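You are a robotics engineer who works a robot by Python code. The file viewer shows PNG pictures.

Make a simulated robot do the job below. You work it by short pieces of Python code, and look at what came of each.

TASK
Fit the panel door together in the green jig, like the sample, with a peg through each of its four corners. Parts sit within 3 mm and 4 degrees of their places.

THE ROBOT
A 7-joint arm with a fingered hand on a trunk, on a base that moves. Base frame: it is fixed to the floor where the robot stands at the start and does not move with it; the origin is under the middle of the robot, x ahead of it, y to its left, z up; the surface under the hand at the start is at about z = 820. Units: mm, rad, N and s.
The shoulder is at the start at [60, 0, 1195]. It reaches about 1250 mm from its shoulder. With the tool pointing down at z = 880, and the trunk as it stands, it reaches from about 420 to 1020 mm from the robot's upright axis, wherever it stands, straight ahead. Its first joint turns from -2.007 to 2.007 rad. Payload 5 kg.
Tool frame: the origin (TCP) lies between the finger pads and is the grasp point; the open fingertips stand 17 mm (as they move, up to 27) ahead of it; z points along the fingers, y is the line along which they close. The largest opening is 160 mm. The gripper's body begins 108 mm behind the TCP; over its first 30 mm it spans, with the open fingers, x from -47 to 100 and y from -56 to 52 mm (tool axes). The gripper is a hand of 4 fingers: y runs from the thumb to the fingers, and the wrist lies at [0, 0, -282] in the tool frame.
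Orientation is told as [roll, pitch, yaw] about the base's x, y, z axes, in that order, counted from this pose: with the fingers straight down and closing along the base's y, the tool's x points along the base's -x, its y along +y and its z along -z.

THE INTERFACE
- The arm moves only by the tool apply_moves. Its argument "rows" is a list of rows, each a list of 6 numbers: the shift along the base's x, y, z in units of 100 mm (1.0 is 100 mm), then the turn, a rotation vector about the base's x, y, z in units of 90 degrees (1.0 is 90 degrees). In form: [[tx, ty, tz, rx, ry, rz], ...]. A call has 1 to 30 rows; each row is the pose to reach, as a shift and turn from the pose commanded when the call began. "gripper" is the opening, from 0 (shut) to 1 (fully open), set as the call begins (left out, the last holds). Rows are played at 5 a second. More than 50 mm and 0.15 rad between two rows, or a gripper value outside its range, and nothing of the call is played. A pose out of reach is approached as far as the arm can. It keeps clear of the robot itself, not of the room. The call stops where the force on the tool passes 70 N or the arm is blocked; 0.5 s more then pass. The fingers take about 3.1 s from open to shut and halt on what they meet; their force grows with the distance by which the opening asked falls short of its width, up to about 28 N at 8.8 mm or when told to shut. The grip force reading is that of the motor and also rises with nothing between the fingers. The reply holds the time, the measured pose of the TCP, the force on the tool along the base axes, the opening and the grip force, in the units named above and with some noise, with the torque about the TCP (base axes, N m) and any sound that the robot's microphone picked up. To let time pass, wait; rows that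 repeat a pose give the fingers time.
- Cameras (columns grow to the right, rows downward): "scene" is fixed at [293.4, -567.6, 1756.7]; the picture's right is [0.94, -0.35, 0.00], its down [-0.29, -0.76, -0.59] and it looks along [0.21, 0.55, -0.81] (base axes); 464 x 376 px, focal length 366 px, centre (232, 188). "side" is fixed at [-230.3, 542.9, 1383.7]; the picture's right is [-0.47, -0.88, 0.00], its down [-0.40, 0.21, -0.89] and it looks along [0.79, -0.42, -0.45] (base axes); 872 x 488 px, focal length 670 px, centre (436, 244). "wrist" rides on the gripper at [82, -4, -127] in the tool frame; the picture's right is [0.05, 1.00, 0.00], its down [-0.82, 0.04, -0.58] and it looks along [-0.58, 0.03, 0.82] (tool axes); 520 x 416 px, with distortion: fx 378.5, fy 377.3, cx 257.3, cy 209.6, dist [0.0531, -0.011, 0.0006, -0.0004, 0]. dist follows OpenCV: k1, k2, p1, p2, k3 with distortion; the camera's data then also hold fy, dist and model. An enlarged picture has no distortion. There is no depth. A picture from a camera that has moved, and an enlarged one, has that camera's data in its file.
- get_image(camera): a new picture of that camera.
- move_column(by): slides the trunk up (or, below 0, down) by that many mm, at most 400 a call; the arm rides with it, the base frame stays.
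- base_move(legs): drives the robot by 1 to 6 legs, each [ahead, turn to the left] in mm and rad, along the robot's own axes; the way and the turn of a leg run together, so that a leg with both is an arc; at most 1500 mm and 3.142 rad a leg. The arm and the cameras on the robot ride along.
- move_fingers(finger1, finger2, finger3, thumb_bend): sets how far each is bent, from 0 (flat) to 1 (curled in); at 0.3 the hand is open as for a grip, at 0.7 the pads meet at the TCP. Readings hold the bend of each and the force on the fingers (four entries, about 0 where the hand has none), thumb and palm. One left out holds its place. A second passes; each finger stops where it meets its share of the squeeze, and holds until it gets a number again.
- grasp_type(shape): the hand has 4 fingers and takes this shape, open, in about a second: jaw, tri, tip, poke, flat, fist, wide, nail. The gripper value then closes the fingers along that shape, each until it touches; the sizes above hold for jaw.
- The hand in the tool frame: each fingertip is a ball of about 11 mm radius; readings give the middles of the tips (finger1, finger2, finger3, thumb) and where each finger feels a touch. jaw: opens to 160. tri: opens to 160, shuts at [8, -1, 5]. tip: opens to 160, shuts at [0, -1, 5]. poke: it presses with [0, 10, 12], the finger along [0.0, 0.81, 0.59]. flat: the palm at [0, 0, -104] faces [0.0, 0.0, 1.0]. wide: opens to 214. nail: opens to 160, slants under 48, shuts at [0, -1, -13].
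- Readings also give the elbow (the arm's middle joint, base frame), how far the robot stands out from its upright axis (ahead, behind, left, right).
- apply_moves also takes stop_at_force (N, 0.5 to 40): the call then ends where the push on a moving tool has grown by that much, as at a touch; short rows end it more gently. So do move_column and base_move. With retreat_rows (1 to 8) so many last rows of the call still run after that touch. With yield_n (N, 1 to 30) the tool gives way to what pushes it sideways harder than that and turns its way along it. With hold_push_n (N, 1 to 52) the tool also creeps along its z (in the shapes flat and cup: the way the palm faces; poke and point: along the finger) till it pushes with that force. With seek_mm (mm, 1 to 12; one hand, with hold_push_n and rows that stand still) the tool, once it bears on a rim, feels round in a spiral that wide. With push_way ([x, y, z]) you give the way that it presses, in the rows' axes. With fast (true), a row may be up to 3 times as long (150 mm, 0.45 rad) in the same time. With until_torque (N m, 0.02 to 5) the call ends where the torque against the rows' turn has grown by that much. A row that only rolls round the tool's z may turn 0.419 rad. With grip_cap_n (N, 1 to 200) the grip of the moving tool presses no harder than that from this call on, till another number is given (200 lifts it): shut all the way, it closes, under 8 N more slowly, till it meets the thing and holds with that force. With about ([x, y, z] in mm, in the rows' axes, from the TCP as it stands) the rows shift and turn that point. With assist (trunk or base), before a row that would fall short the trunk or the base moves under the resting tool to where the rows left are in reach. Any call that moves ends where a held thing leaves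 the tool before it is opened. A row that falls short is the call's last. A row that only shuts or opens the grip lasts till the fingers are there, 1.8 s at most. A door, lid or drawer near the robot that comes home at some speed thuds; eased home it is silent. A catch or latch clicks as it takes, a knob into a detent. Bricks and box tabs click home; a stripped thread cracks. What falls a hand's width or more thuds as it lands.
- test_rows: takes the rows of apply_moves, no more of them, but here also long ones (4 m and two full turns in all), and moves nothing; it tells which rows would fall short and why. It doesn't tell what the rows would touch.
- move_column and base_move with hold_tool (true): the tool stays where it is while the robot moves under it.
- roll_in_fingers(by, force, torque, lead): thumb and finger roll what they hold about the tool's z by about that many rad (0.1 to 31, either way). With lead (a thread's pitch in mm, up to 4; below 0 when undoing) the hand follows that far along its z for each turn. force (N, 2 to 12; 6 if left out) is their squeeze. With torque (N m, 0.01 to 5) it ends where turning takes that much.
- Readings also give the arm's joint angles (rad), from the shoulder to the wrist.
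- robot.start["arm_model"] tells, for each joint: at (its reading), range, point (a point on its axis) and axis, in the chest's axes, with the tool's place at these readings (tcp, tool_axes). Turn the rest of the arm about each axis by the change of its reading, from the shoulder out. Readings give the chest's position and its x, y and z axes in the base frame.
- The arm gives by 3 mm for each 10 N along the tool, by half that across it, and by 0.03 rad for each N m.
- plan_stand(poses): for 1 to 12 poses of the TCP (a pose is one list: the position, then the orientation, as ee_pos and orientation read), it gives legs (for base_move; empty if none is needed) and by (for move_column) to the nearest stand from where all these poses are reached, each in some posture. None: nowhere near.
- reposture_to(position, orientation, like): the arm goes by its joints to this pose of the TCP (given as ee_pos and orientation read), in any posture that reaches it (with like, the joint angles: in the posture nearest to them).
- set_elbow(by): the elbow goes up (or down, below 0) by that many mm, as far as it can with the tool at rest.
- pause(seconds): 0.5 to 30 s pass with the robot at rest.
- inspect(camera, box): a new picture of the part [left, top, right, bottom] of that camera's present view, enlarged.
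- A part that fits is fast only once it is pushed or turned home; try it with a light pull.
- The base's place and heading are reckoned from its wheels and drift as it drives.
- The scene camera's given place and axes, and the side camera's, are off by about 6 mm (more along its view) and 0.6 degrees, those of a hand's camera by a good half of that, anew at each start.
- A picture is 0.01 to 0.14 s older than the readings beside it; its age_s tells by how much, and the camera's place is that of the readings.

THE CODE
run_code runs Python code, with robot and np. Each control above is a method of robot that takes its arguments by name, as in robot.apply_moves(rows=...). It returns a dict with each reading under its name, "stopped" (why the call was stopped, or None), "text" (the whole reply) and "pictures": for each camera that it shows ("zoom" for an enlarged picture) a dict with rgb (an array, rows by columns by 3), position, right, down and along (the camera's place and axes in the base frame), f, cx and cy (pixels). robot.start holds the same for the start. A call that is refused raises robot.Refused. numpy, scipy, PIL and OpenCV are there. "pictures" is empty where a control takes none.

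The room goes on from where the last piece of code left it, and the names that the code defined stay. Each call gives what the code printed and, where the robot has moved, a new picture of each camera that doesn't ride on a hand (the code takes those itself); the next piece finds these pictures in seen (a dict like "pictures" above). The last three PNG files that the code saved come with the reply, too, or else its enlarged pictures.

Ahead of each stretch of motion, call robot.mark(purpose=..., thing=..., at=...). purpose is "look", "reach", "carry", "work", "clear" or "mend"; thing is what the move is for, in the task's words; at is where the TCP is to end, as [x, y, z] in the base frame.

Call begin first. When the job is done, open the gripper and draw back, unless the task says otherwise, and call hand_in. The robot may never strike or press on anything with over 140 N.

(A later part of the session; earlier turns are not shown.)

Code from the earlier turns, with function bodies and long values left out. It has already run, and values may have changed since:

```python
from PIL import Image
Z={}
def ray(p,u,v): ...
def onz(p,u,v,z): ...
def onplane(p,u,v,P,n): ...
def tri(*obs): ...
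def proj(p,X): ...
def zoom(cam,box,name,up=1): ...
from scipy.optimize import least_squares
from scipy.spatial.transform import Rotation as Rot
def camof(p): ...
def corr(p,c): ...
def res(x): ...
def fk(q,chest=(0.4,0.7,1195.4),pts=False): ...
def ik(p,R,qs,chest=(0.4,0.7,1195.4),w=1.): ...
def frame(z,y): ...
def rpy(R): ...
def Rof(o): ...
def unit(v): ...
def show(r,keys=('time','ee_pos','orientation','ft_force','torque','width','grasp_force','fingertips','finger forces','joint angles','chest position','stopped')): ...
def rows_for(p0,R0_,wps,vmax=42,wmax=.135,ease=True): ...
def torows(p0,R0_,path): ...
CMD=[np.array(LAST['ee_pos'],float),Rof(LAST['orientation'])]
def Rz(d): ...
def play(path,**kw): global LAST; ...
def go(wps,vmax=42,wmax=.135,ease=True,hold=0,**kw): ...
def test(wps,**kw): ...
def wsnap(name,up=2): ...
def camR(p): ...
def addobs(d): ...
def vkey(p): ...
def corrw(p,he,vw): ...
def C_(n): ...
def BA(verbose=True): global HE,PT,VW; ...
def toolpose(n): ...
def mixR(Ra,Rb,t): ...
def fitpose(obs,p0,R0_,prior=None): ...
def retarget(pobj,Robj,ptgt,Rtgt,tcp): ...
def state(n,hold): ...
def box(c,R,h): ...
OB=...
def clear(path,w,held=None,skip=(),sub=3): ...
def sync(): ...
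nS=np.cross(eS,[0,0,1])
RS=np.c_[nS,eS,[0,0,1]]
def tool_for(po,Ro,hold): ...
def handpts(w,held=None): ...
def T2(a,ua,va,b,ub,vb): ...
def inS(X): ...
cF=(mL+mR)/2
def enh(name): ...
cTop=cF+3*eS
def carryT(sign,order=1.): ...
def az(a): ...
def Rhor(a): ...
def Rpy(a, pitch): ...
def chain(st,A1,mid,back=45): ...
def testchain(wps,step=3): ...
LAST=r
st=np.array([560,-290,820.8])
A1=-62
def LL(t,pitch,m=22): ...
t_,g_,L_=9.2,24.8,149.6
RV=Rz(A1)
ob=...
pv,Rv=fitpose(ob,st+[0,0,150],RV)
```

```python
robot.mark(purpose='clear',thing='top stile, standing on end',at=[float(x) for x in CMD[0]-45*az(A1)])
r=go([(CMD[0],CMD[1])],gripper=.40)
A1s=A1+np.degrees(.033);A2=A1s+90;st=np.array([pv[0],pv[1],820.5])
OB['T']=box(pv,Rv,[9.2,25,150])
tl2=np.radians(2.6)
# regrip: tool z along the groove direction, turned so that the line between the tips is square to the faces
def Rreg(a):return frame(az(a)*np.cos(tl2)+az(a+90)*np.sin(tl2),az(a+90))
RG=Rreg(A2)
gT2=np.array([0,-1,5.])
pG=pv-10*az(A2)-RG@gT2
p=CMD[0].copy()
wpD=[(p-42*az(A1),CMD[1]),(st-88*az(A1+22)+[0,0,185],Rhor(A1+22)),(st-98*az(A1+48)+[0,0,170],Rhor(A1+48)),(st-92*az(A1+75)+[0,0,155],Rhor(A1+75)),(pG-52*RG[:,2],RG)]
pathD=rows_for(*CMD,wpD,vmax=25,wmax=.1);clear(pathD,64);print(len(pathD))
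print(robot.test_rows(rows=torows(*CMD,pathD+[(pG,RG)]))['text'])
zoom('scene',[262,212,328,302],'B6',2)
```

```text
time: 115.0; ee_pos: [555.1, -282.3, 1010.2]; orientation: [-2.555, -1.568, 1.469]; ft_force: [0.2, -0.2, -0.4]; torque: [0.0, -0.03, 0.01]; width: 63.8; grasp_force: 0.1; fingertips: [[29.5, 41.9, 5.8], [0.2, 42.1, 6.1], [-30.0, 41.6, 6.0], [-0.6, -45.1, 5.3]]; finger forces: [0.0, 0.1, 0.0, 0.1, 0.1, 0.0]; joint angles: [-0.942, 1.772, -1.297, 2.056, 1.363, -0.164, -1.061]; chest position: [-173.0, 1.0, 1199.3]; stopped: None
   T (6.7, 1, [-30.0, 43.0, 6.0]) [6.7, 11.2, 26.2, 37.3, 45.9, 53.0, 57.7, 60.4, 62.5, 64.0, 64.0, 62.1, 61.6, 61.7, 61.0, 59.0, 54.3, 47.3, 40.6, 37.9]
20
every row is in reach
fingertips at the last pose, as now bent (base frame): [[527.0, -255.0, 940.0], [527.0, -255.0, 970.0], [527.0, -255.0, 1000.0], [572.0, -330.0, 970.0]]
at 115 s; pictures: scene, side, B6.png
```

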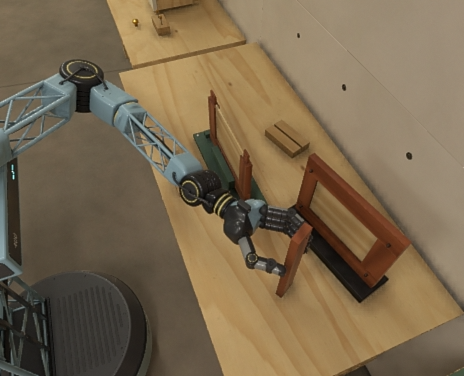

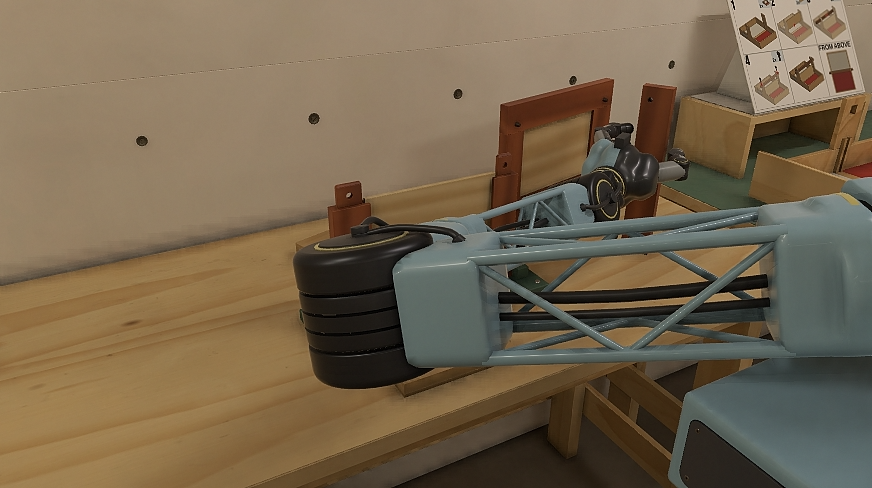

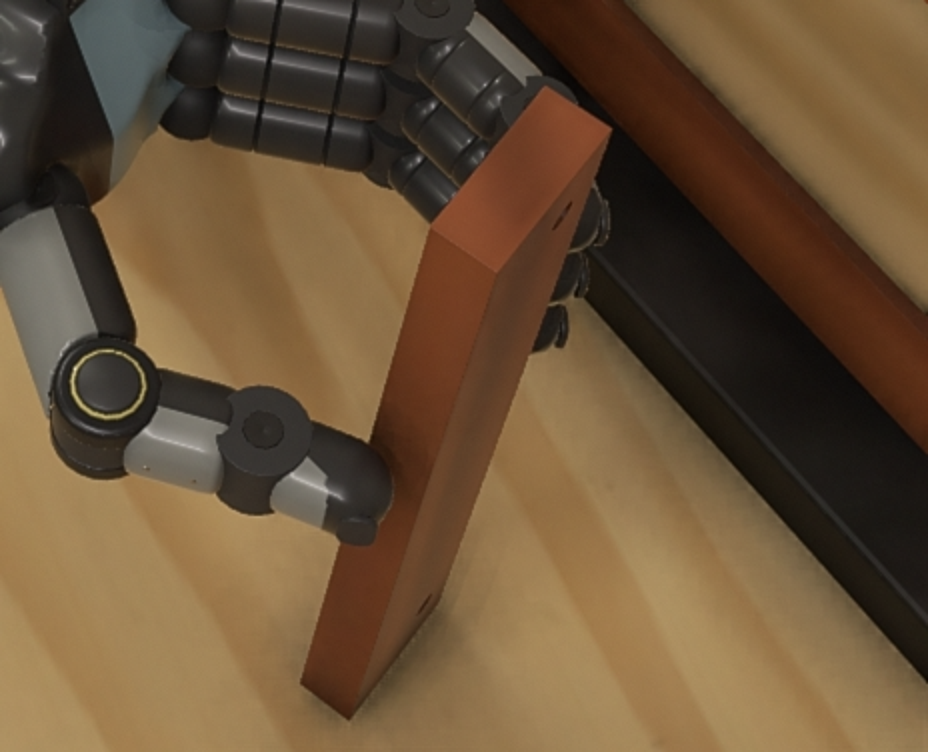

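```python
first=[(p-d*az(A1),CMD[1]) for d in(5,13,25,42)]
rest=rows_for(first[-1][0],first[-1][1],wpD[1:],vmax=25,wmax=.1)
pathD=first+rest
t=robot.test_rows(rows=torows(*CMD,pathD))['text'];print(len(pathD),t)
if t.startswith('every row'):
    robot.mark(purpose='reach',thing='top stile, across its faces',at=[float(x) for x in pG])
    r=play(pathD);print(r['elbow'])
    wsnap('C0')
    tp=toolpose('C0');print(tp[0]-CMD[0],Rot.from_matrix(tp[1]@RG.T).as_rotvec())
    zoom('scene',[215,205,330,305],'C1',2)
```

```text
22 every row is in reach
fingertips at the last pose, as now bent (base frame): [[484.0, -283.0, 940.0], [484.0, -283.0, 970.0], [484.0, -283.0, 1000.0], [529.0, -358.0, 970.0]]
time: 125.6; ee_pos: [501.8, -321.6, 969.7]; orientation: [-0.107, -1.568, 0.681]; ft_force: [0.1, 0.0, 0.4]; torque: [0.01, -0.01, -0.08]; width: 64.2; grasp_force: 0.0; fingertips: [[29.5, 41.9, 5.8], [0.2, 42.1, 6.1], [-30.0, 41.6, 6.0], [-0.6, -45.1, 5.3]]; finger forces: [0.0, 0.0, 0.1, 0.0, 0.1, 0.1]; joint angles: [0.684, 1.077, -0.257, 1.85, -1.335, -1.74, -1.3]; chest position: [-173.2, -0.9, 1198.9]; stopped: None
[232.0, -302.4, 1399.8]
[-0.997  0.421 -0.274] [-0.001  0.001  0.005]
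at 126 s; pictures: scene, side, C0.png, C1.png
```

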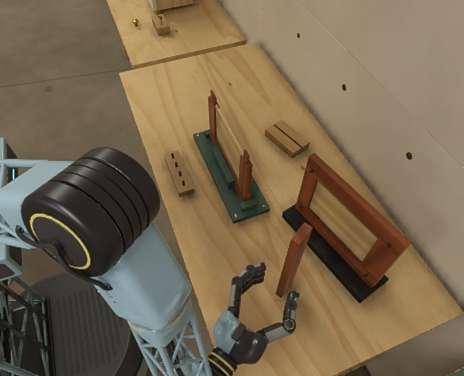

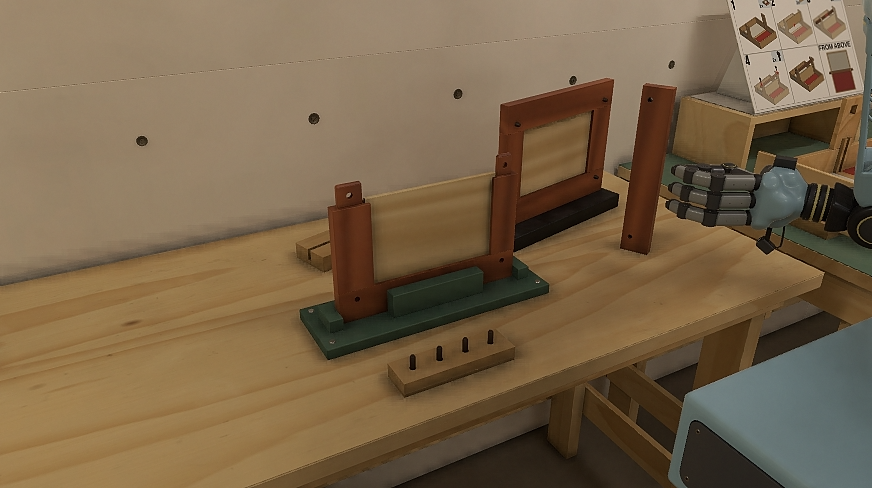

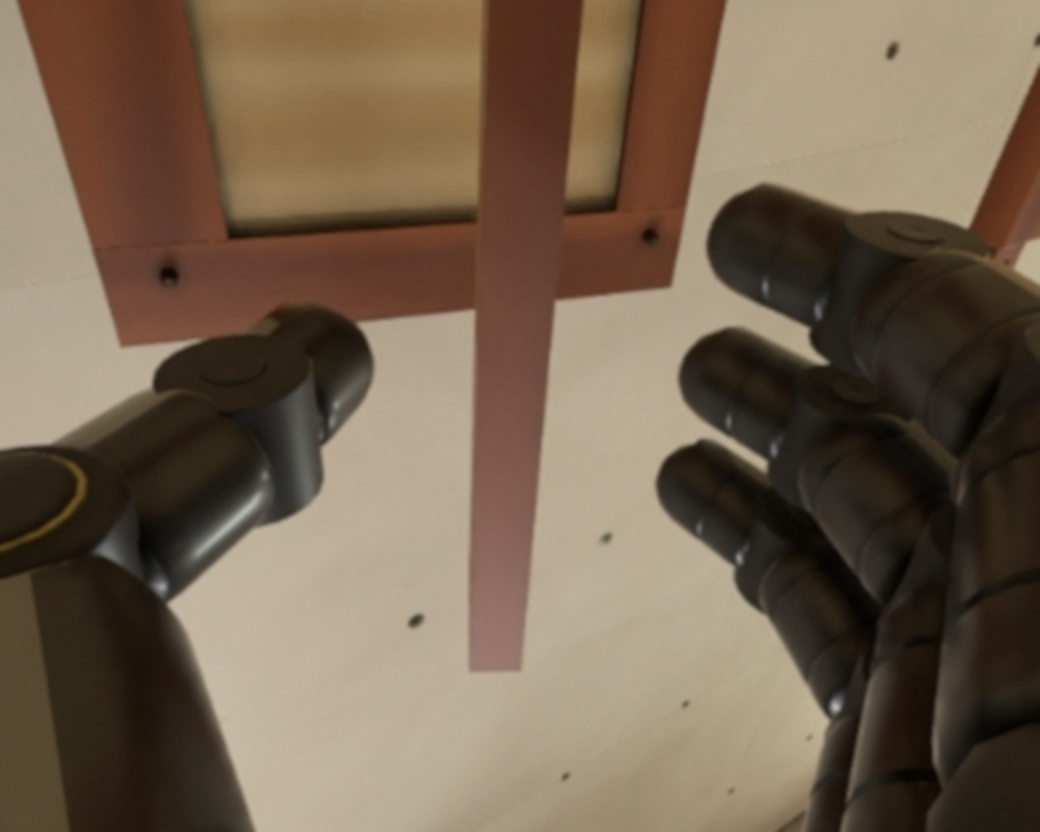

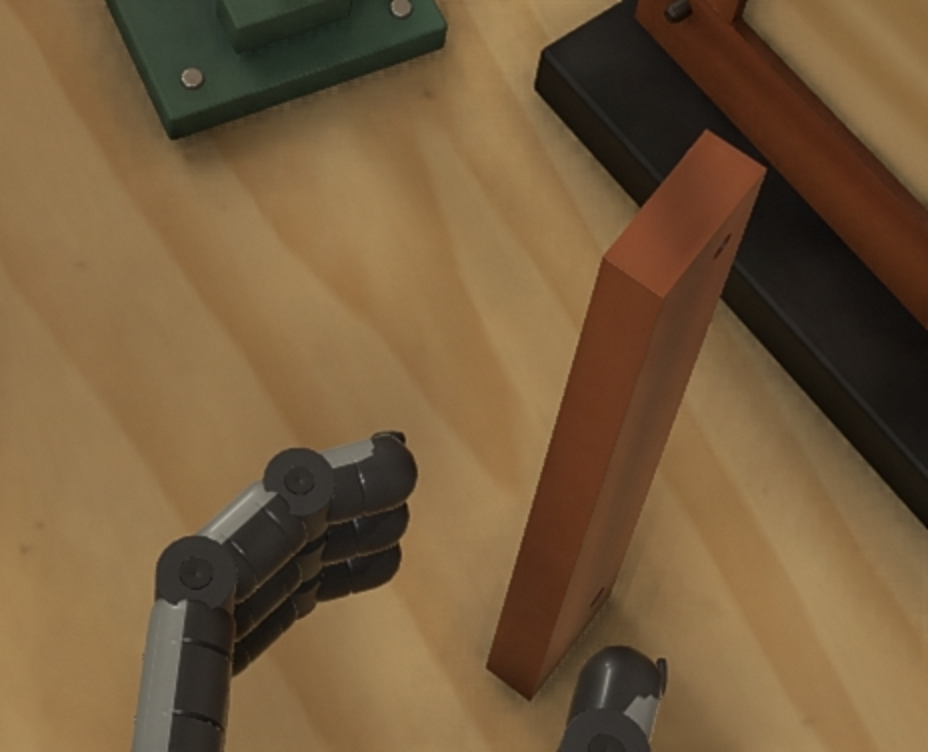

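```python
for u,v in[(469,670),(521,670),(487,0),(584,0)]:
    X=onplane(C_('C0'),u,v,pv-24.8*Rv[:,1],Rv[:,1])-pv;print((Rv.T@X).round(1))
d=(tp[0]+np.array(LAST['ee_pos']))/2-CMD[0];print(Rv.T@d)
```

```text
[ 10.4 -24.8 151.3]
[ -8.6 -24.8 151.6]
[ 10.3 -24.8 -63.8]
[ -9.  -24.8 -64.7]
[-0.79  -0.329 -0.211]
at 126 s; pictures: none, as the robot has not moved
```

```python
pG=pv-5*az(A2)-RG@gT2+1.4*Rv[:,0]
r=go([(pG,RG)],vmax=14,gripper=.22)
wsnap('C2')
for u in(0,):
    print(toolpose('C2')[0]-CMD[0])
```

```text
time: 127.1; ee_pos: [549.0, -291.4, 971.2]; orientation: [0.003, -1.567, 0.566]; ft_force: [1.3, 0.5, 0.0]; torque: [0.02, 0.02, -0.01]; width: 34.6; grasp_force: 0.0; fingertips: [[29.9, 28.4, 6.2], [0.5, 28.1, 6.6], [-29.8, 29.0, 6.2], [0.9, -29.1, 4.2]]; finger forces: [0.0, 0.0, 0.1, 0.0, 0.1, 0.0]; joint angles: [0.628, 1.073, -0.216, 1.829, -1.265, -1.679, -1.279]; chest position: [-173.3, -0.8, 1198.9]; stopped: None
[-1.182  2.024 -0.864]
at 127 s; pictures: scene, side, C2.png
```

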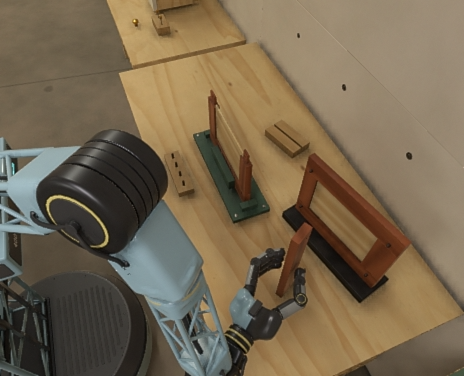

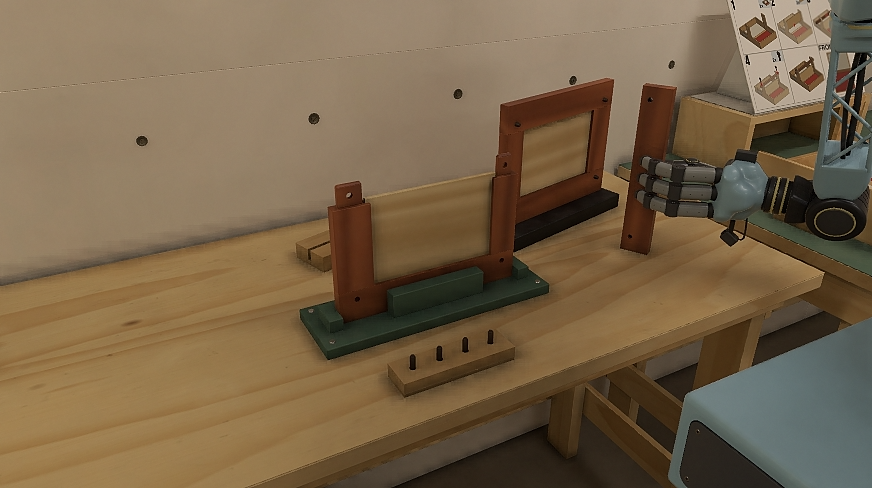

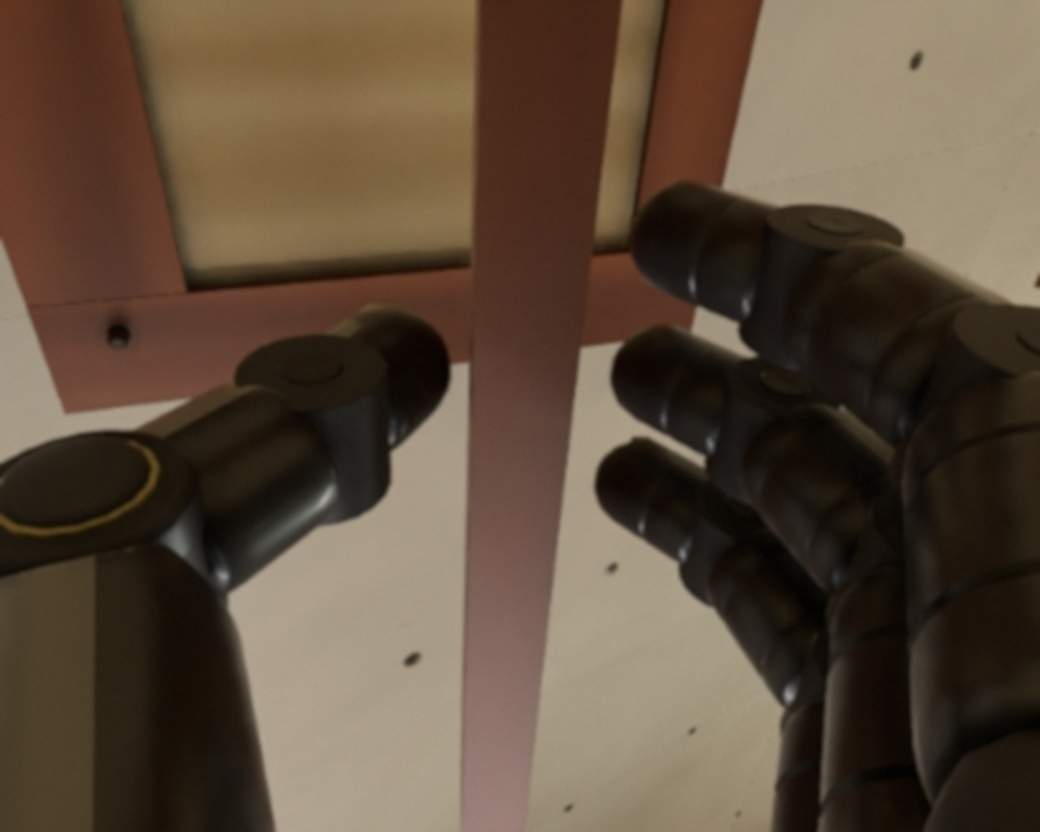

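```python
def camtool(n):
    p=C_(n);tp_,Rt_=toolpose(n);q=dict(p);q['position']=Rt_.T@(p['position']-tp_)
    for k in('right','down','along'):q[k]=Rt_.T@p[k]
    return q
ct=camtool('C2');print(ct['position'])
for u,v,z in[(449,372,4.2),(611,378,6),(630,238,6),(595,487,6)]:print('tip',onplane(ct,u,v,[0,0,z],[0,0,1]).round(1))
for u,v in[(477,0),(621,0),(470,372),(578,372),(461,830),(523,830)]:print('edge',onplane(ct,u,v,[0,0,-15],[0,0,1]).round(1))
```

```text
[  84.      -7.09  -130.338]
tip [ -0.2 -16.7   4.2]
tip [-1.  17.6  6. ]
tip [30.2 17.2  6. ]
tip [-31.5  17.7   6. ]
edge [ 70.2 -11.5 -15. ]
edge [ 71.1   7.5 -15. ]
edge [ 12.  -11.5 -15. ]
edge [ 13.    7.8 -15. ]
edge [-149.2  -11.2  -15. ]
edge [-148.2    7.3  -15. ]
at 127 s; pictures: none, as the robot has not moved
```

```python
r=go([(CMD[0]-2.6*RG[:,1],CMD[1])],ease=False)
r=go([(CMD[0],CMD[1])],gripper=0.)
print([l for l in r['text'].split('\n') if l.startswith('touch')])
wsnap('C3')
RTin=frame(np.array([0,0,-1])*np.cos(tl2)+nS*np.sin(tl2),nS)
G_in=(RG.T@(pv-pG),RG.T@np.c_[az(A2+90),-np.array([0,0,1.]),-az(A2)]);print(G_in,np.linalg.det(G_in[1]))
```

```text
time: 127.7; ee_pos: [549.6, -294.3, 970.2]; orientation: [-0.077, -1.567, 0.645]; ft_force: [0.0, -0.3, -0.8]; torque: [0.0, 0.02, 0.03]; width: 34.5; grasp_force: 0.0; fingertips: [[29.9, 28.4, 6.2], [0.5, 28.1, 6.6], [-29.8, 29.0, 6.2], [0.0, -30.5, 3.6]]; finger forces: [0.0, 0.1, 0.0, 0.1, 0.0, 0.0]; joint angles: [0.628, 1.075, -0.216, 1.82, -1.265, -1.677, -1.274]; chest position: [-173.3, -1.0, 1198.9]; stopped: None
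time: 129.0; ee_pos: [549.6, -294.2, 970.3]; orientation: [-0.085, -1.566, 0.654]; ft_force: [0.4, 1.0, -0.9]; torque: [-0.04, -0.01, 0.01]; width: 17.0; grasp_force: 28.2; fingertips: [[29.5, 17.5, 5.9], [0.0, 17.1, 5.9], [-29.9, 17.0, 5.7], [0.2, -19.8, 3.0]]; finger forces: [5.2, 5.6, 5.5, 0.0, 16.3, 0.1]; joint angles: [0.628, 1.075, -0.215, 1.822, -1.265, -1.677, -1.274]; chest position: [-173.3, -0.9, 1198.9]; stopped: None
['touch: [[30.0, 9.5, 5.2], [0.1, 8.3, 4.9], [-29.9, 8.9, 5.9], [-0.2, -10.2, 3.5]]']
(array([ 0.   ,  0.172, 10.059]), array([[ 0.   ,  1.   ,  0.   ],
       [ 0.999,  0.   ,  0.045],
       [ 0.045,  0.   , -0.999]])) 1.0
at 129 s; pictures: scene, side, C3.png
```

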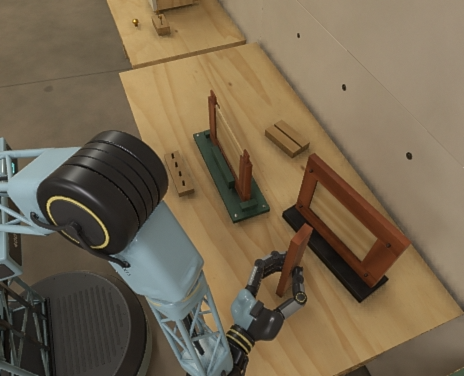

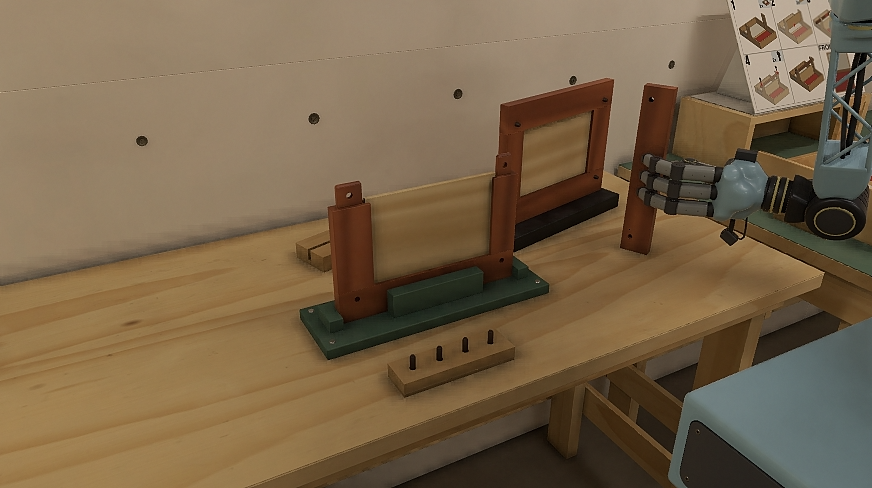

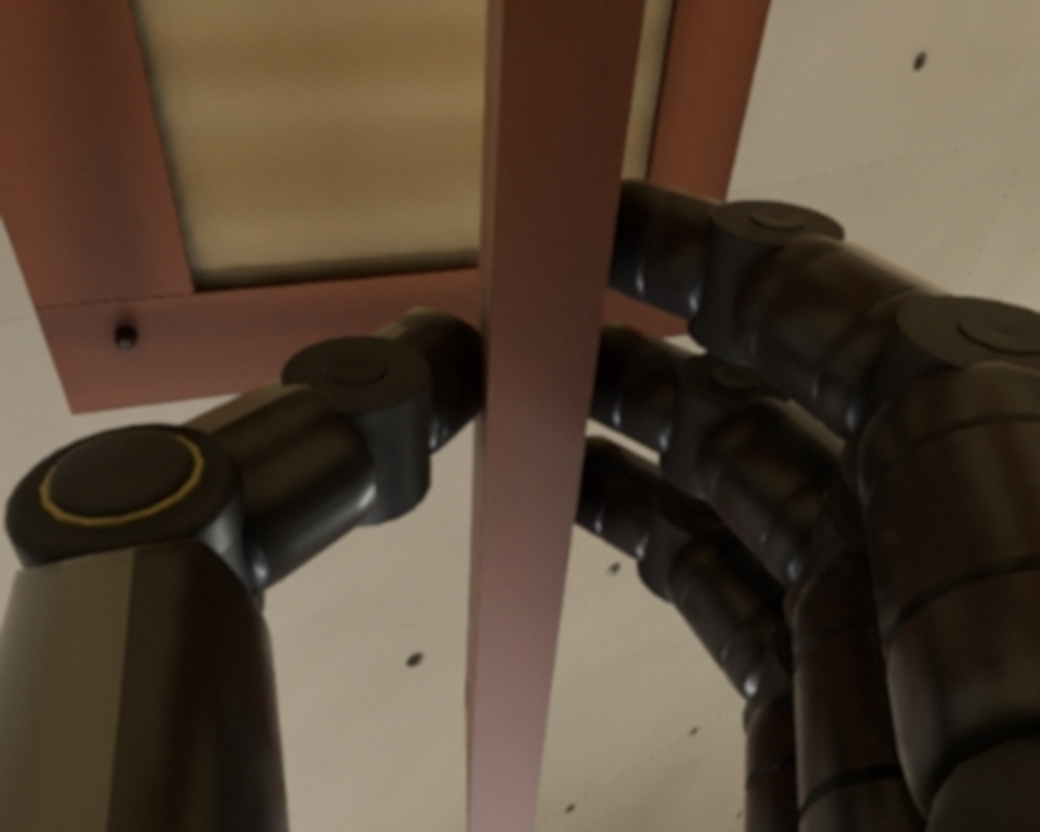

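```python
G_in=(np.array([0,-1.0,10.]),G_in[1])
preG,RTin=tool_for(cTop+[0,0,161.5+24.8+10],RS,G_in);print(preG)
heldG=[[x,-1,z,10] for x in range(-140,141,20) for z in(-5,10,25)]
p=CMD[0].copy();Rn=CMD[1].copy()
wpE=[(p+[0,0,25],Rn),([520,-255,1060],mixR(Rn,RTin,.25)),([500,-150,1130],mixR(Rn,RTin,.6)),([525,30,1145],mixR(Rn,RTin,.92)),(preG+[-3,-8,22],RTin),(preG,RTin)]
pathE=rows_for(*CMD,wpE,vmax=34,wmax=.115);clear(pathE,17,heldG,skip=('T',));print(len(pathE))
print(robot.test_rows(rows=torows(*CMD,pathE))['text'])
```

```text
[ 564.24   134.332 1094.175]
   table (5.0, 1, [140.0, -1.0, -5.0]) [5.0, 23.9, 42.1, 56.1, 68.4, 80.4, 93.5, 108.3, 124.4, 141.2, 158.1, 174.5, 189.8, 203.5, 215.5, 226.8, 237.8, 248.5, 258.5, 267.6, 275.0, 276.8, 269.3, 255.6, 238.2]
   railA (9.2, 25, [100.0, -1.0, 25.0]) [491.1, 486.1, 475.4, 462.4, 448.3, 433.9, 420.4, 407.2, 389.3, 370.0, 349.5, 327.8, 305.0, 280.9, 253.9, 224.1, 192.6, 160.6, 129.6, 101.3, 77.5, 53.9, 40.6, 26.7, 9.2]
   panel (35.3, 25, [-100.0, -1.0, 25.0]) [285.9, 282.5, 274.4, 263.8, 251.7, 237.6, 223.8, 209.4, 194.3, 178.9, 163.1, 147.2, 131.6, 117.6, 105.6, 97.1, 92.3, 91.0, 90.7, 89.7, 87.5, 78.8, 67.4, 52.8, 35.3]
   railB (9.3, 25, [-140.0, -1.0, 25.0]) [248.9, 245.4, 237.3, 227.0, 214.6, 200.7, 187.1, 173.3, 159.2, 145.0, 131.0, 117.8, 105.7, 93.2, 81.9, 73.4, 68.6, 67.1, 66.5, 66.0, 64.9, 57.1, 44.6, 26.8, 9.3]
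25
every row is in reach
fingertips at the last pose, as now bent (base frame): [[581.0, 165.0, 1089.0], [580.0, 135.0, 1089.0], [581.0, 105.0, 1089.0], [543.0, 134.0, 1090.0]]
at 129 s; pictures: scene, side
```

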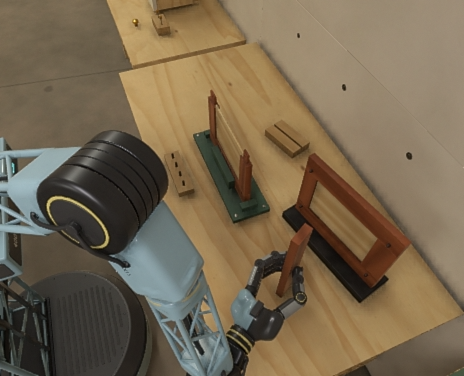

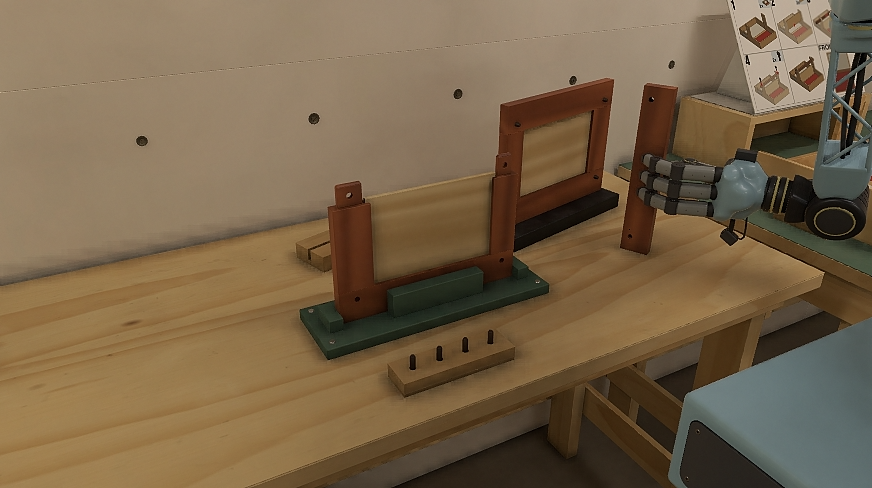

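```python
robot.mark(purpose='carry',thing='top stile onto the tenons',at=[float(x) for x in preG])
r=play(pathE[:2])
print([l for l in r['text'].split('\n') if l.startswith('touch')])
wsnap('C4')
ct=camtool('C4')
a=Z['C3']['rgb'].astype(float);b=Z['C4']['rgb'].astype(float)
Image.fromarray(((a+b)/2).astype(np.uint8)).save('C5.png')
```

```text
time: 129.9; ee_pos: [549.7, -292.6, 1007.4]; orientation: [1.056, -1.507, -0.549]; ft_force: [0.8, -0.8, -1.8]; torque: [-0.01, 0.0, 0.03]; width: 16.6; grasp_force: 27.7; fingertips: [[29.5, 17.5, 5.9], [0.0, 17.1, 5.9], [-29.9, 17.0, 5.7], [0.0, -19.1, 2.1]]; finger forces: [8.1, 8.1, 7.9, 0.0, 24.4, 0.0]; joint angles: [0.614, 0.972, -0.22, 1.915, -1.222, -1.623, -1.206]; chest position: [-173.0, -1.4, 1198.8]; stopped: None
['touch: [[30.0, 10.7, 5.4], [0.6, 8.8, 4.8], [-29.6, 8.7, 4.3], [-0.2, -10.4, 4.7]]']
at 130 s; pictures: scene, side, C4.png, C5.png
```

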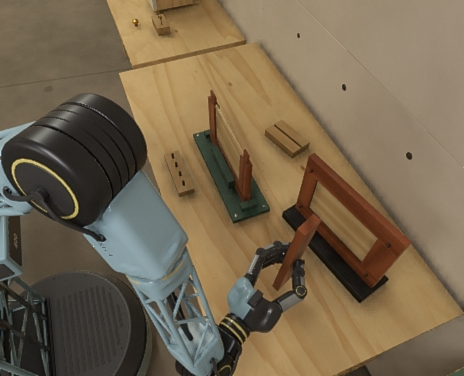

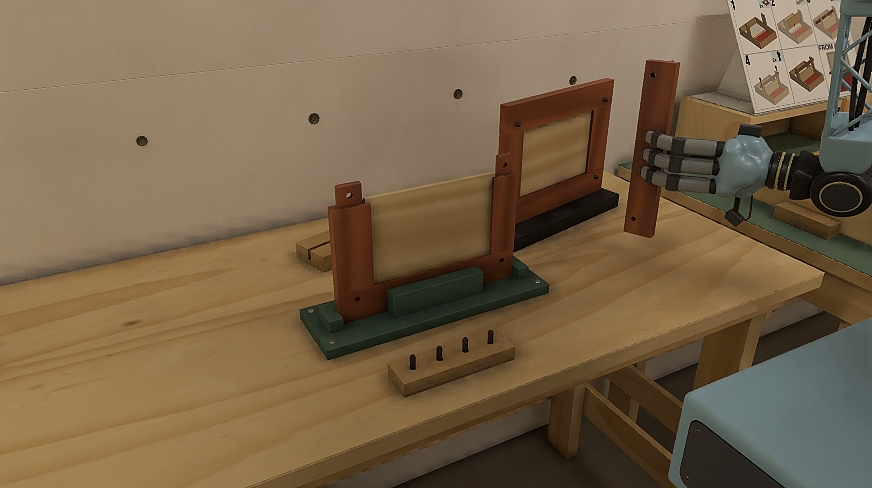

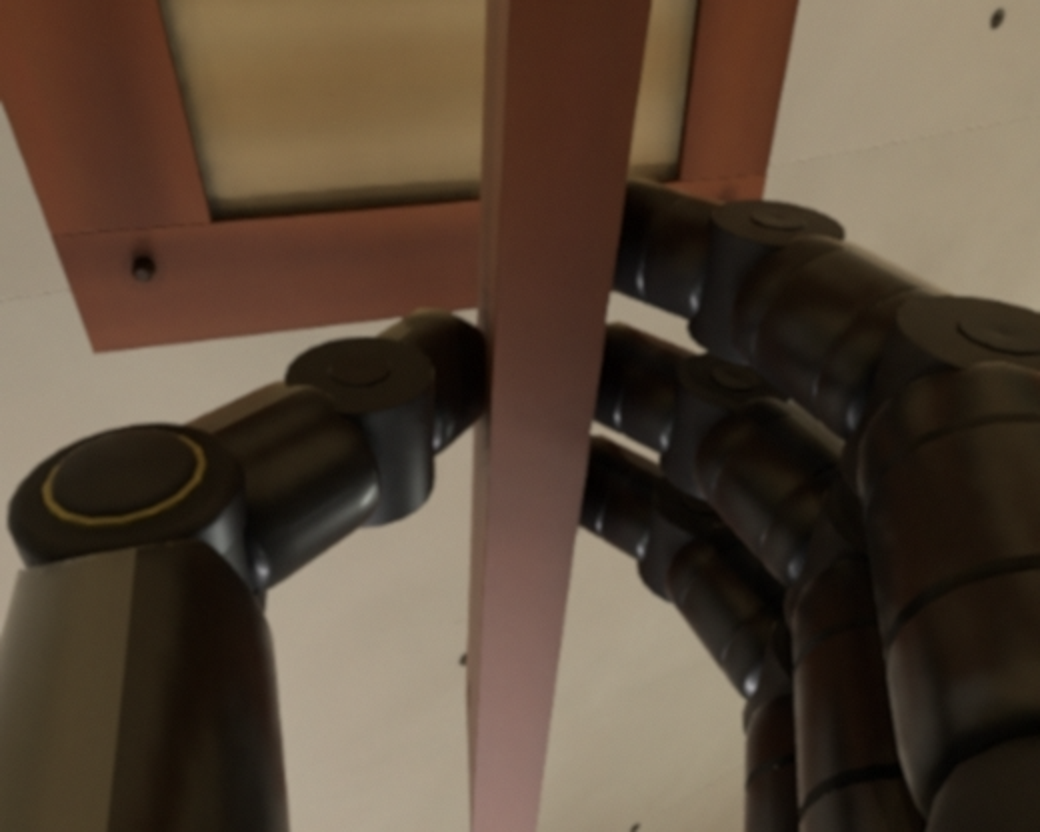

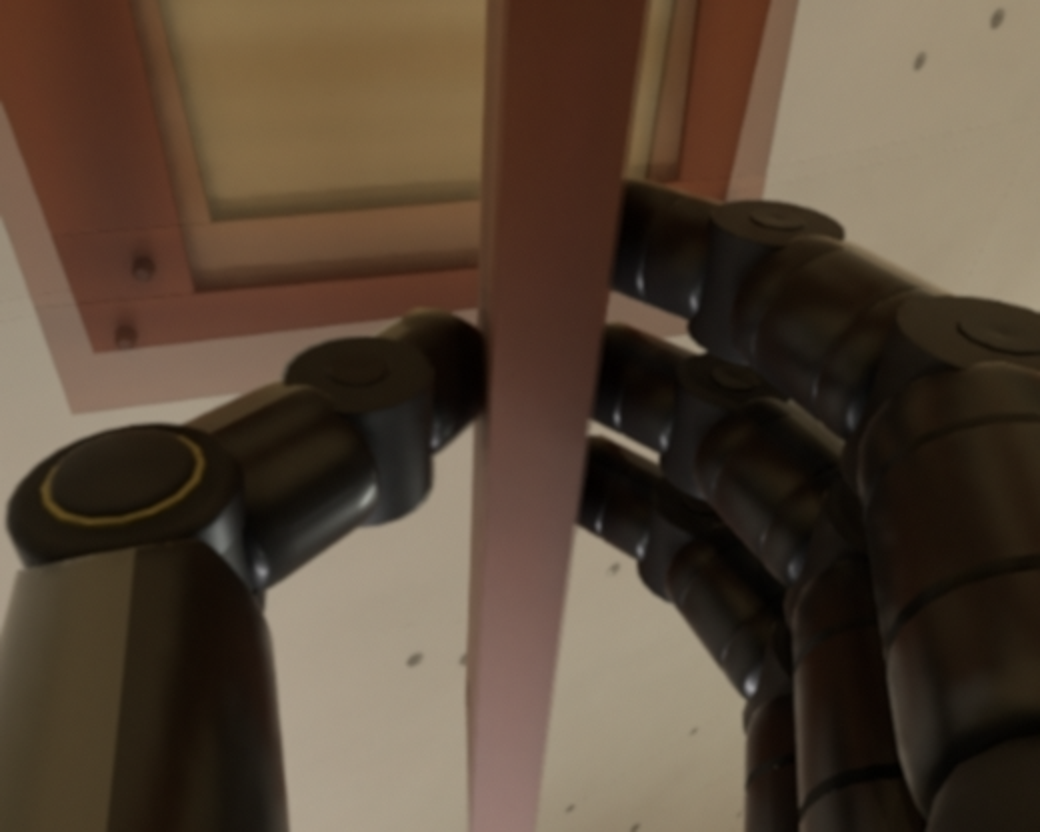

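```python
r=play(pathE[2:])
wsnap('D0')
zoom('side',[310,130,400,215],'D1')
zoom('side',[460,100,550,185],'D2')
```

```text
time: 135.3; ee_pos: [564.1, 134.8, 1094.6]; orientation: [0.046, -0.001, -1.552]; ft_force: [0.3, -0.8, -0.9]; torque: [0.01, -0.05, 0.0]; width: 16.0; grasp_force: 28.2; fingertips: [[29.5, 17.5, 5.9], [0.0, 17.1, 5.9], [-29.9, 17.0, 5.7], [0.0, -19.1, 2.1]]; finger forces: [7.9, 8.2, 8.0, 0.1, 23.9, 0.0]; joint angles: [0.188, 0.564, 0.538, 1.695, -0.361, 0.934, 0.466]; chest position: [-173.5, -0.7, 1198.6]; stopped: None
at 135 s; pictures: scene, side, D0.png, D1.png, D2.png
```

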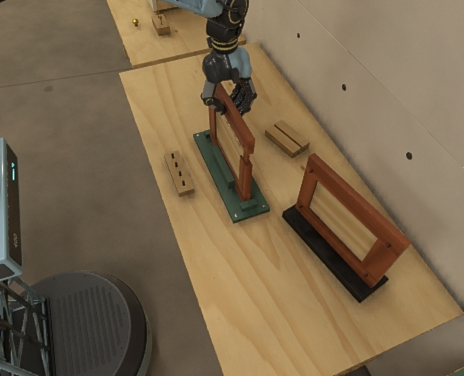

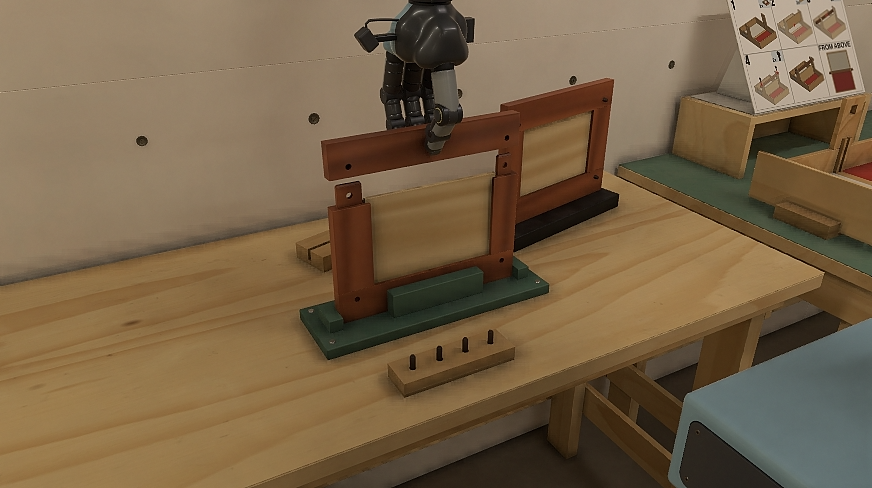

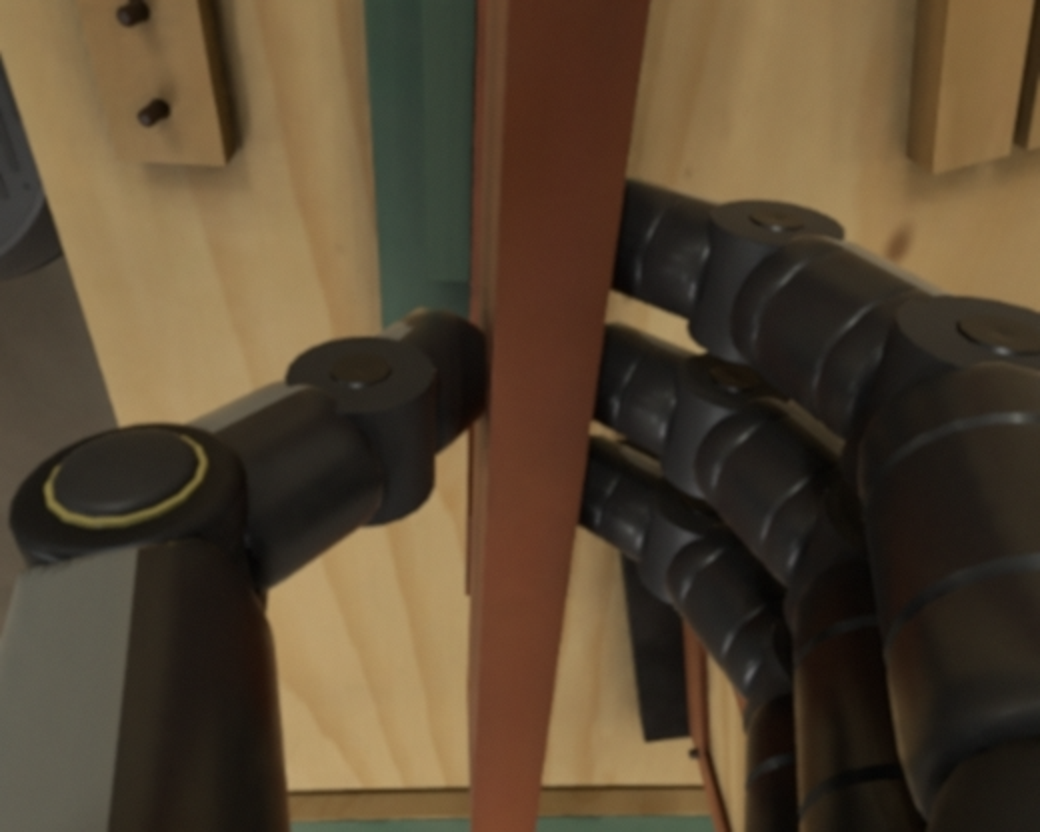

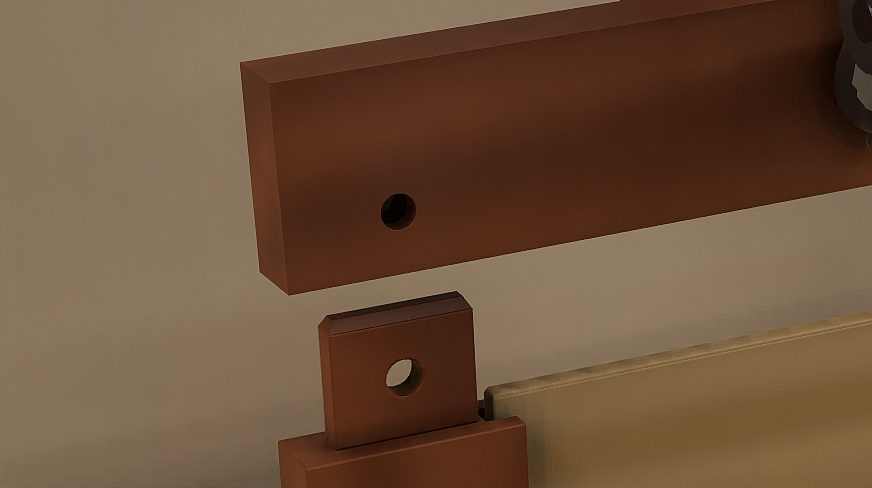

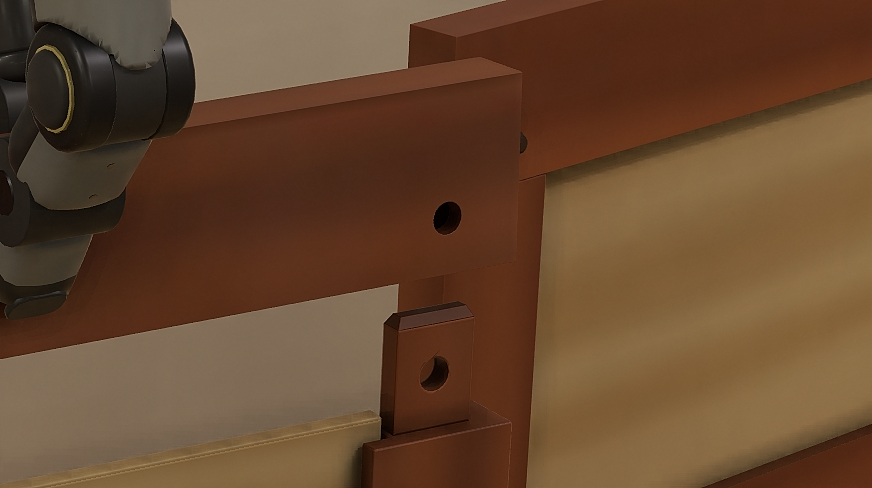

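```python
zoom('scene',[225,128,275,178],'D3',2)
zoom('scene',[190,65,240,115],'D4',2)
```

```text
at 135 s; pictures: D3.png, D4.png
```

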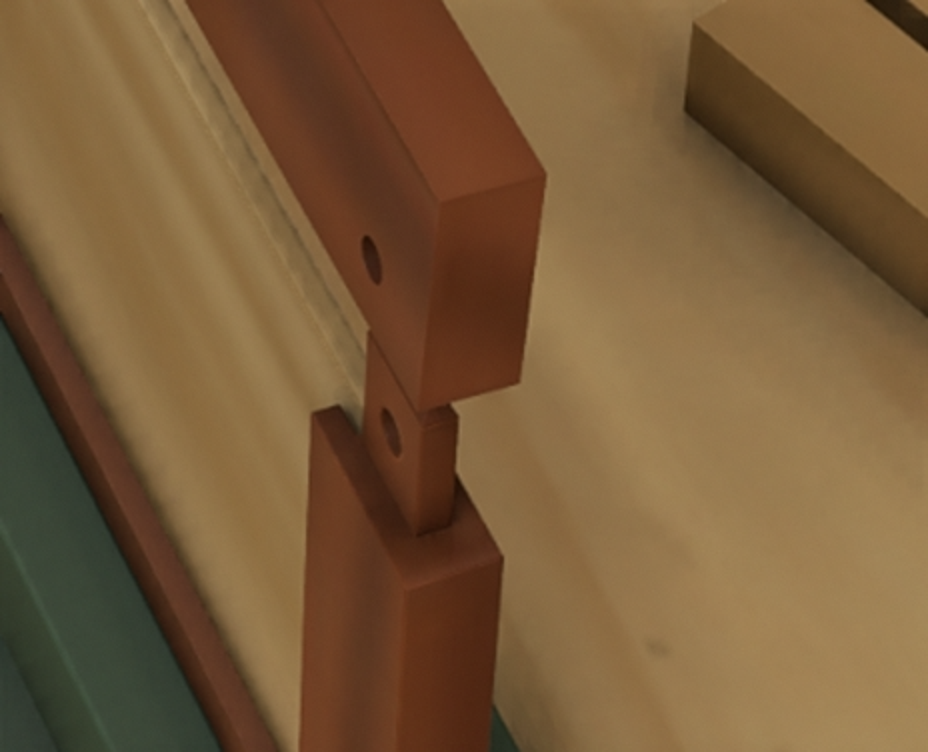

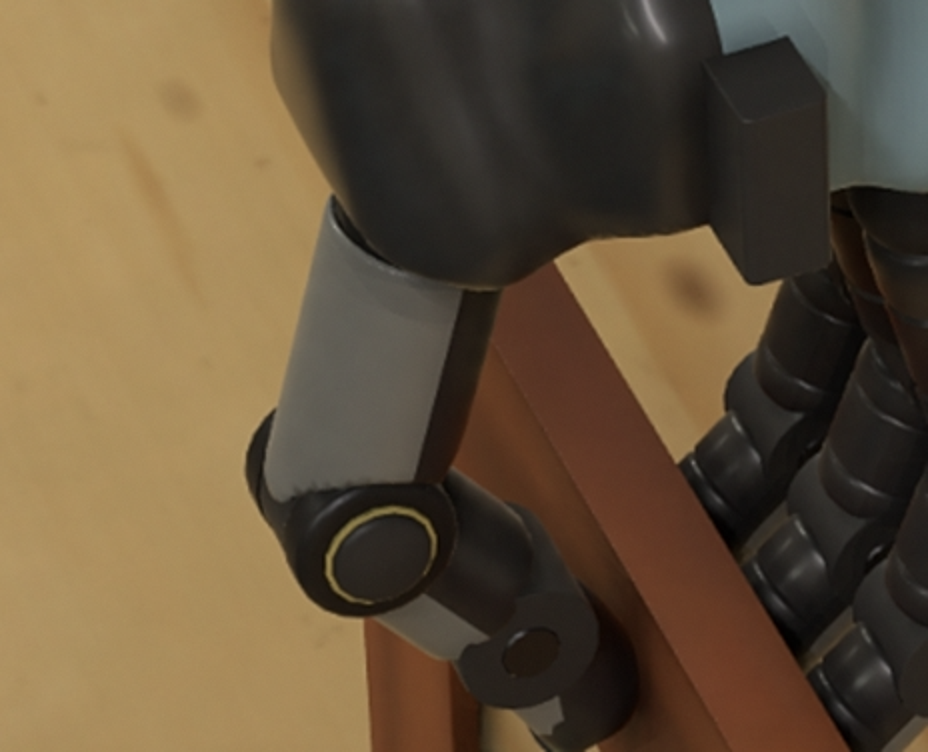

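```python
def fit2(obs,lines,p0,R0_):
    def res(x):
        R=Rot.from_rotvec(x[3:]).as_matrix()@R0_;r=[];P=lambda n,X:proj(C_(n),p0+x[:3]+R@np.array(X,float))
        for n,u,v,X in obs:r+=list(P(n,X)-[u,v])
        for n,u,v,Xa,Xb in lines:
            a,b=P(n,Xa),P(n,Xb);d=unit(b-a);r.append(d[0]*(v-a[1])-d[1]*(u-a[0]))
        return np.array(r)
    s=least_squares(res,np.zeros(6),loss='soft_l1',f_scale=2,x_scale=[1,1,1,.01,.01,.01]);print('res',s.fun.round(1).tolist())
    return p0+s.x[:3],Rot.from_rotvec(s.x[3:]).as_matrix()@R0_
ob=[('D1',270,83,(-t_,L_,g_)),('D1',240,62,(t_,L_,g_)),('D1',289,295,(-t_,L_,-g_)),('D1',260,272,(t_,L_,-g_)),('D1',398,212,(-t_,121.8,-10)),
('D2',523,72,(-t_,-L_,g_)),('D2',481,57,(t_,-L_,g_)),('D2',447,218,(-t_,-127.8,-10)),('D3',441,203,(-t_,-L_,g_)),('D3',547,173,(t_,-L_,g_)),('D3',421,412,(-t_,-L_,-g_)),('D3',520,383,(t_,-L_,-g_)),('D3',372,260,(-t_,-127.8,-10))]
ln=[('D4',497,350,(-t_,L_,g_),(-t_,0,g_)),('D4',728,750,(-t_,L_,g_),(-t_,0,g_)),('D4',556,263,(t_,L_,g_),(t_,0,g_)),('D4',850,750,(t_,L_,g_),(t_,0,g_))]
pt_,Rt2=fit2(ob,ln,cTop+[0,0,196],RS)
print(inS(pt_),Rot.from_matrix(RS.T@Rt2).as_rotvec())
print('mortise A',inS(pt_+Rt2@[0,121.8,-g_]),'B',inS(pt_+Rt2@[0,-127.8,-g_]))
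X,e=T2('D2',434,373,'D3',391,432);print('B hole',inS(X),e)
X,e=T2('D2',511,423,'D3',404,592);print('B sh outer near',inS(X),e)
for w_ in(-3.5,-2.8):print('A hole',inS(onplane(C_('D1'),405,376,cF+w_*nS,nS)))
print('A sh',inS(onz(C_('D1'),306,470,cF[2]+129.5)),inS(onz(C_('D1'),525,421,cF[2]+129.5)),inS(onz(C_('D1'),278,440,cF[2]+129.5)))
```

```text
res [-0.9, 0.2, 0.5, 0.8, -0.6, -0.3, 0.2, -0.7, -0.1, -0.5, -1.4, -0.8, -0.7, -0.9, -0.4, -1.0, -0.3, -0.4, -1.6, 1.6, -0.9, -0.3, 0.4, 0.8, 2.5, 1.1, 0.8, 3.8, -2.9, -2.6]
[  1.29   4.17 197.87] [-0.006  0.032  0.001]
mortise A [  0.35 125.83 172.41] B [   0.65 -123.77  173.79]
B hole [  -4.03 -125.08  145.16] [0.0, 0.0]
B sh outer near [ -10.   -146.71  129.06] [0.3, 0.3]
A hole [ -3.5  124.74 144.92]
A hole [ -2.8  124.47 144.61]
A sh [-10.3 153.  129.5] [ -8.11  96.88 129.5 ] [  9.16 152.6  129.5 ]
at 135 s; pictures: none, as the robot has not moved
```

```python
tcp=(toolpose('D0')[0]+np.array(LAST['ee_pos']))/2
Rt_=RS@Rot.from_rotvec([0,0,-.003]).as_matrix()
pt,Rt=retarget(pt_,Rt2,cF+RS@[-.15,2.85,188.5],Rt_,tcp)
r=go([(pt,Rt)],vmax=4,wmax=.02,ease=False)
zoom('side',[310,130,400,215],'E1')
zoom('side',[460,100,550,185],'E2')
zoom('scene',[225,128,275,178],'E3',2)
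```

```text
time: 136.4; ee_pos: [562.5, 132.4, 1084.0]; orientation: [0.072, 0.004, -1.557]; ft_force: [0.7, -0.3, -2.4]; torque: [0.01, 0.01, 0.03]; width: 16.1; grasp_force: 28.2; fingertips: [[29.5, 17.5, 5.9], [0.0, 17.1, 5.9], [-29.9, 17.0, 5.7], [0.0, -19.1, 2.1]]; finger forces: [7.9, 7.9, 7.9, 0.0, 23.6, 0.0]; joint angles: [0.19, 0.557, 0.531, 1.73, -0.372, 0.88, 0.478]; chest position: [-173.2, -0.7, 1198.5]; stopped: None
at 136 s; pictures: scene, side, E1.png, E2.png, E3.png
```

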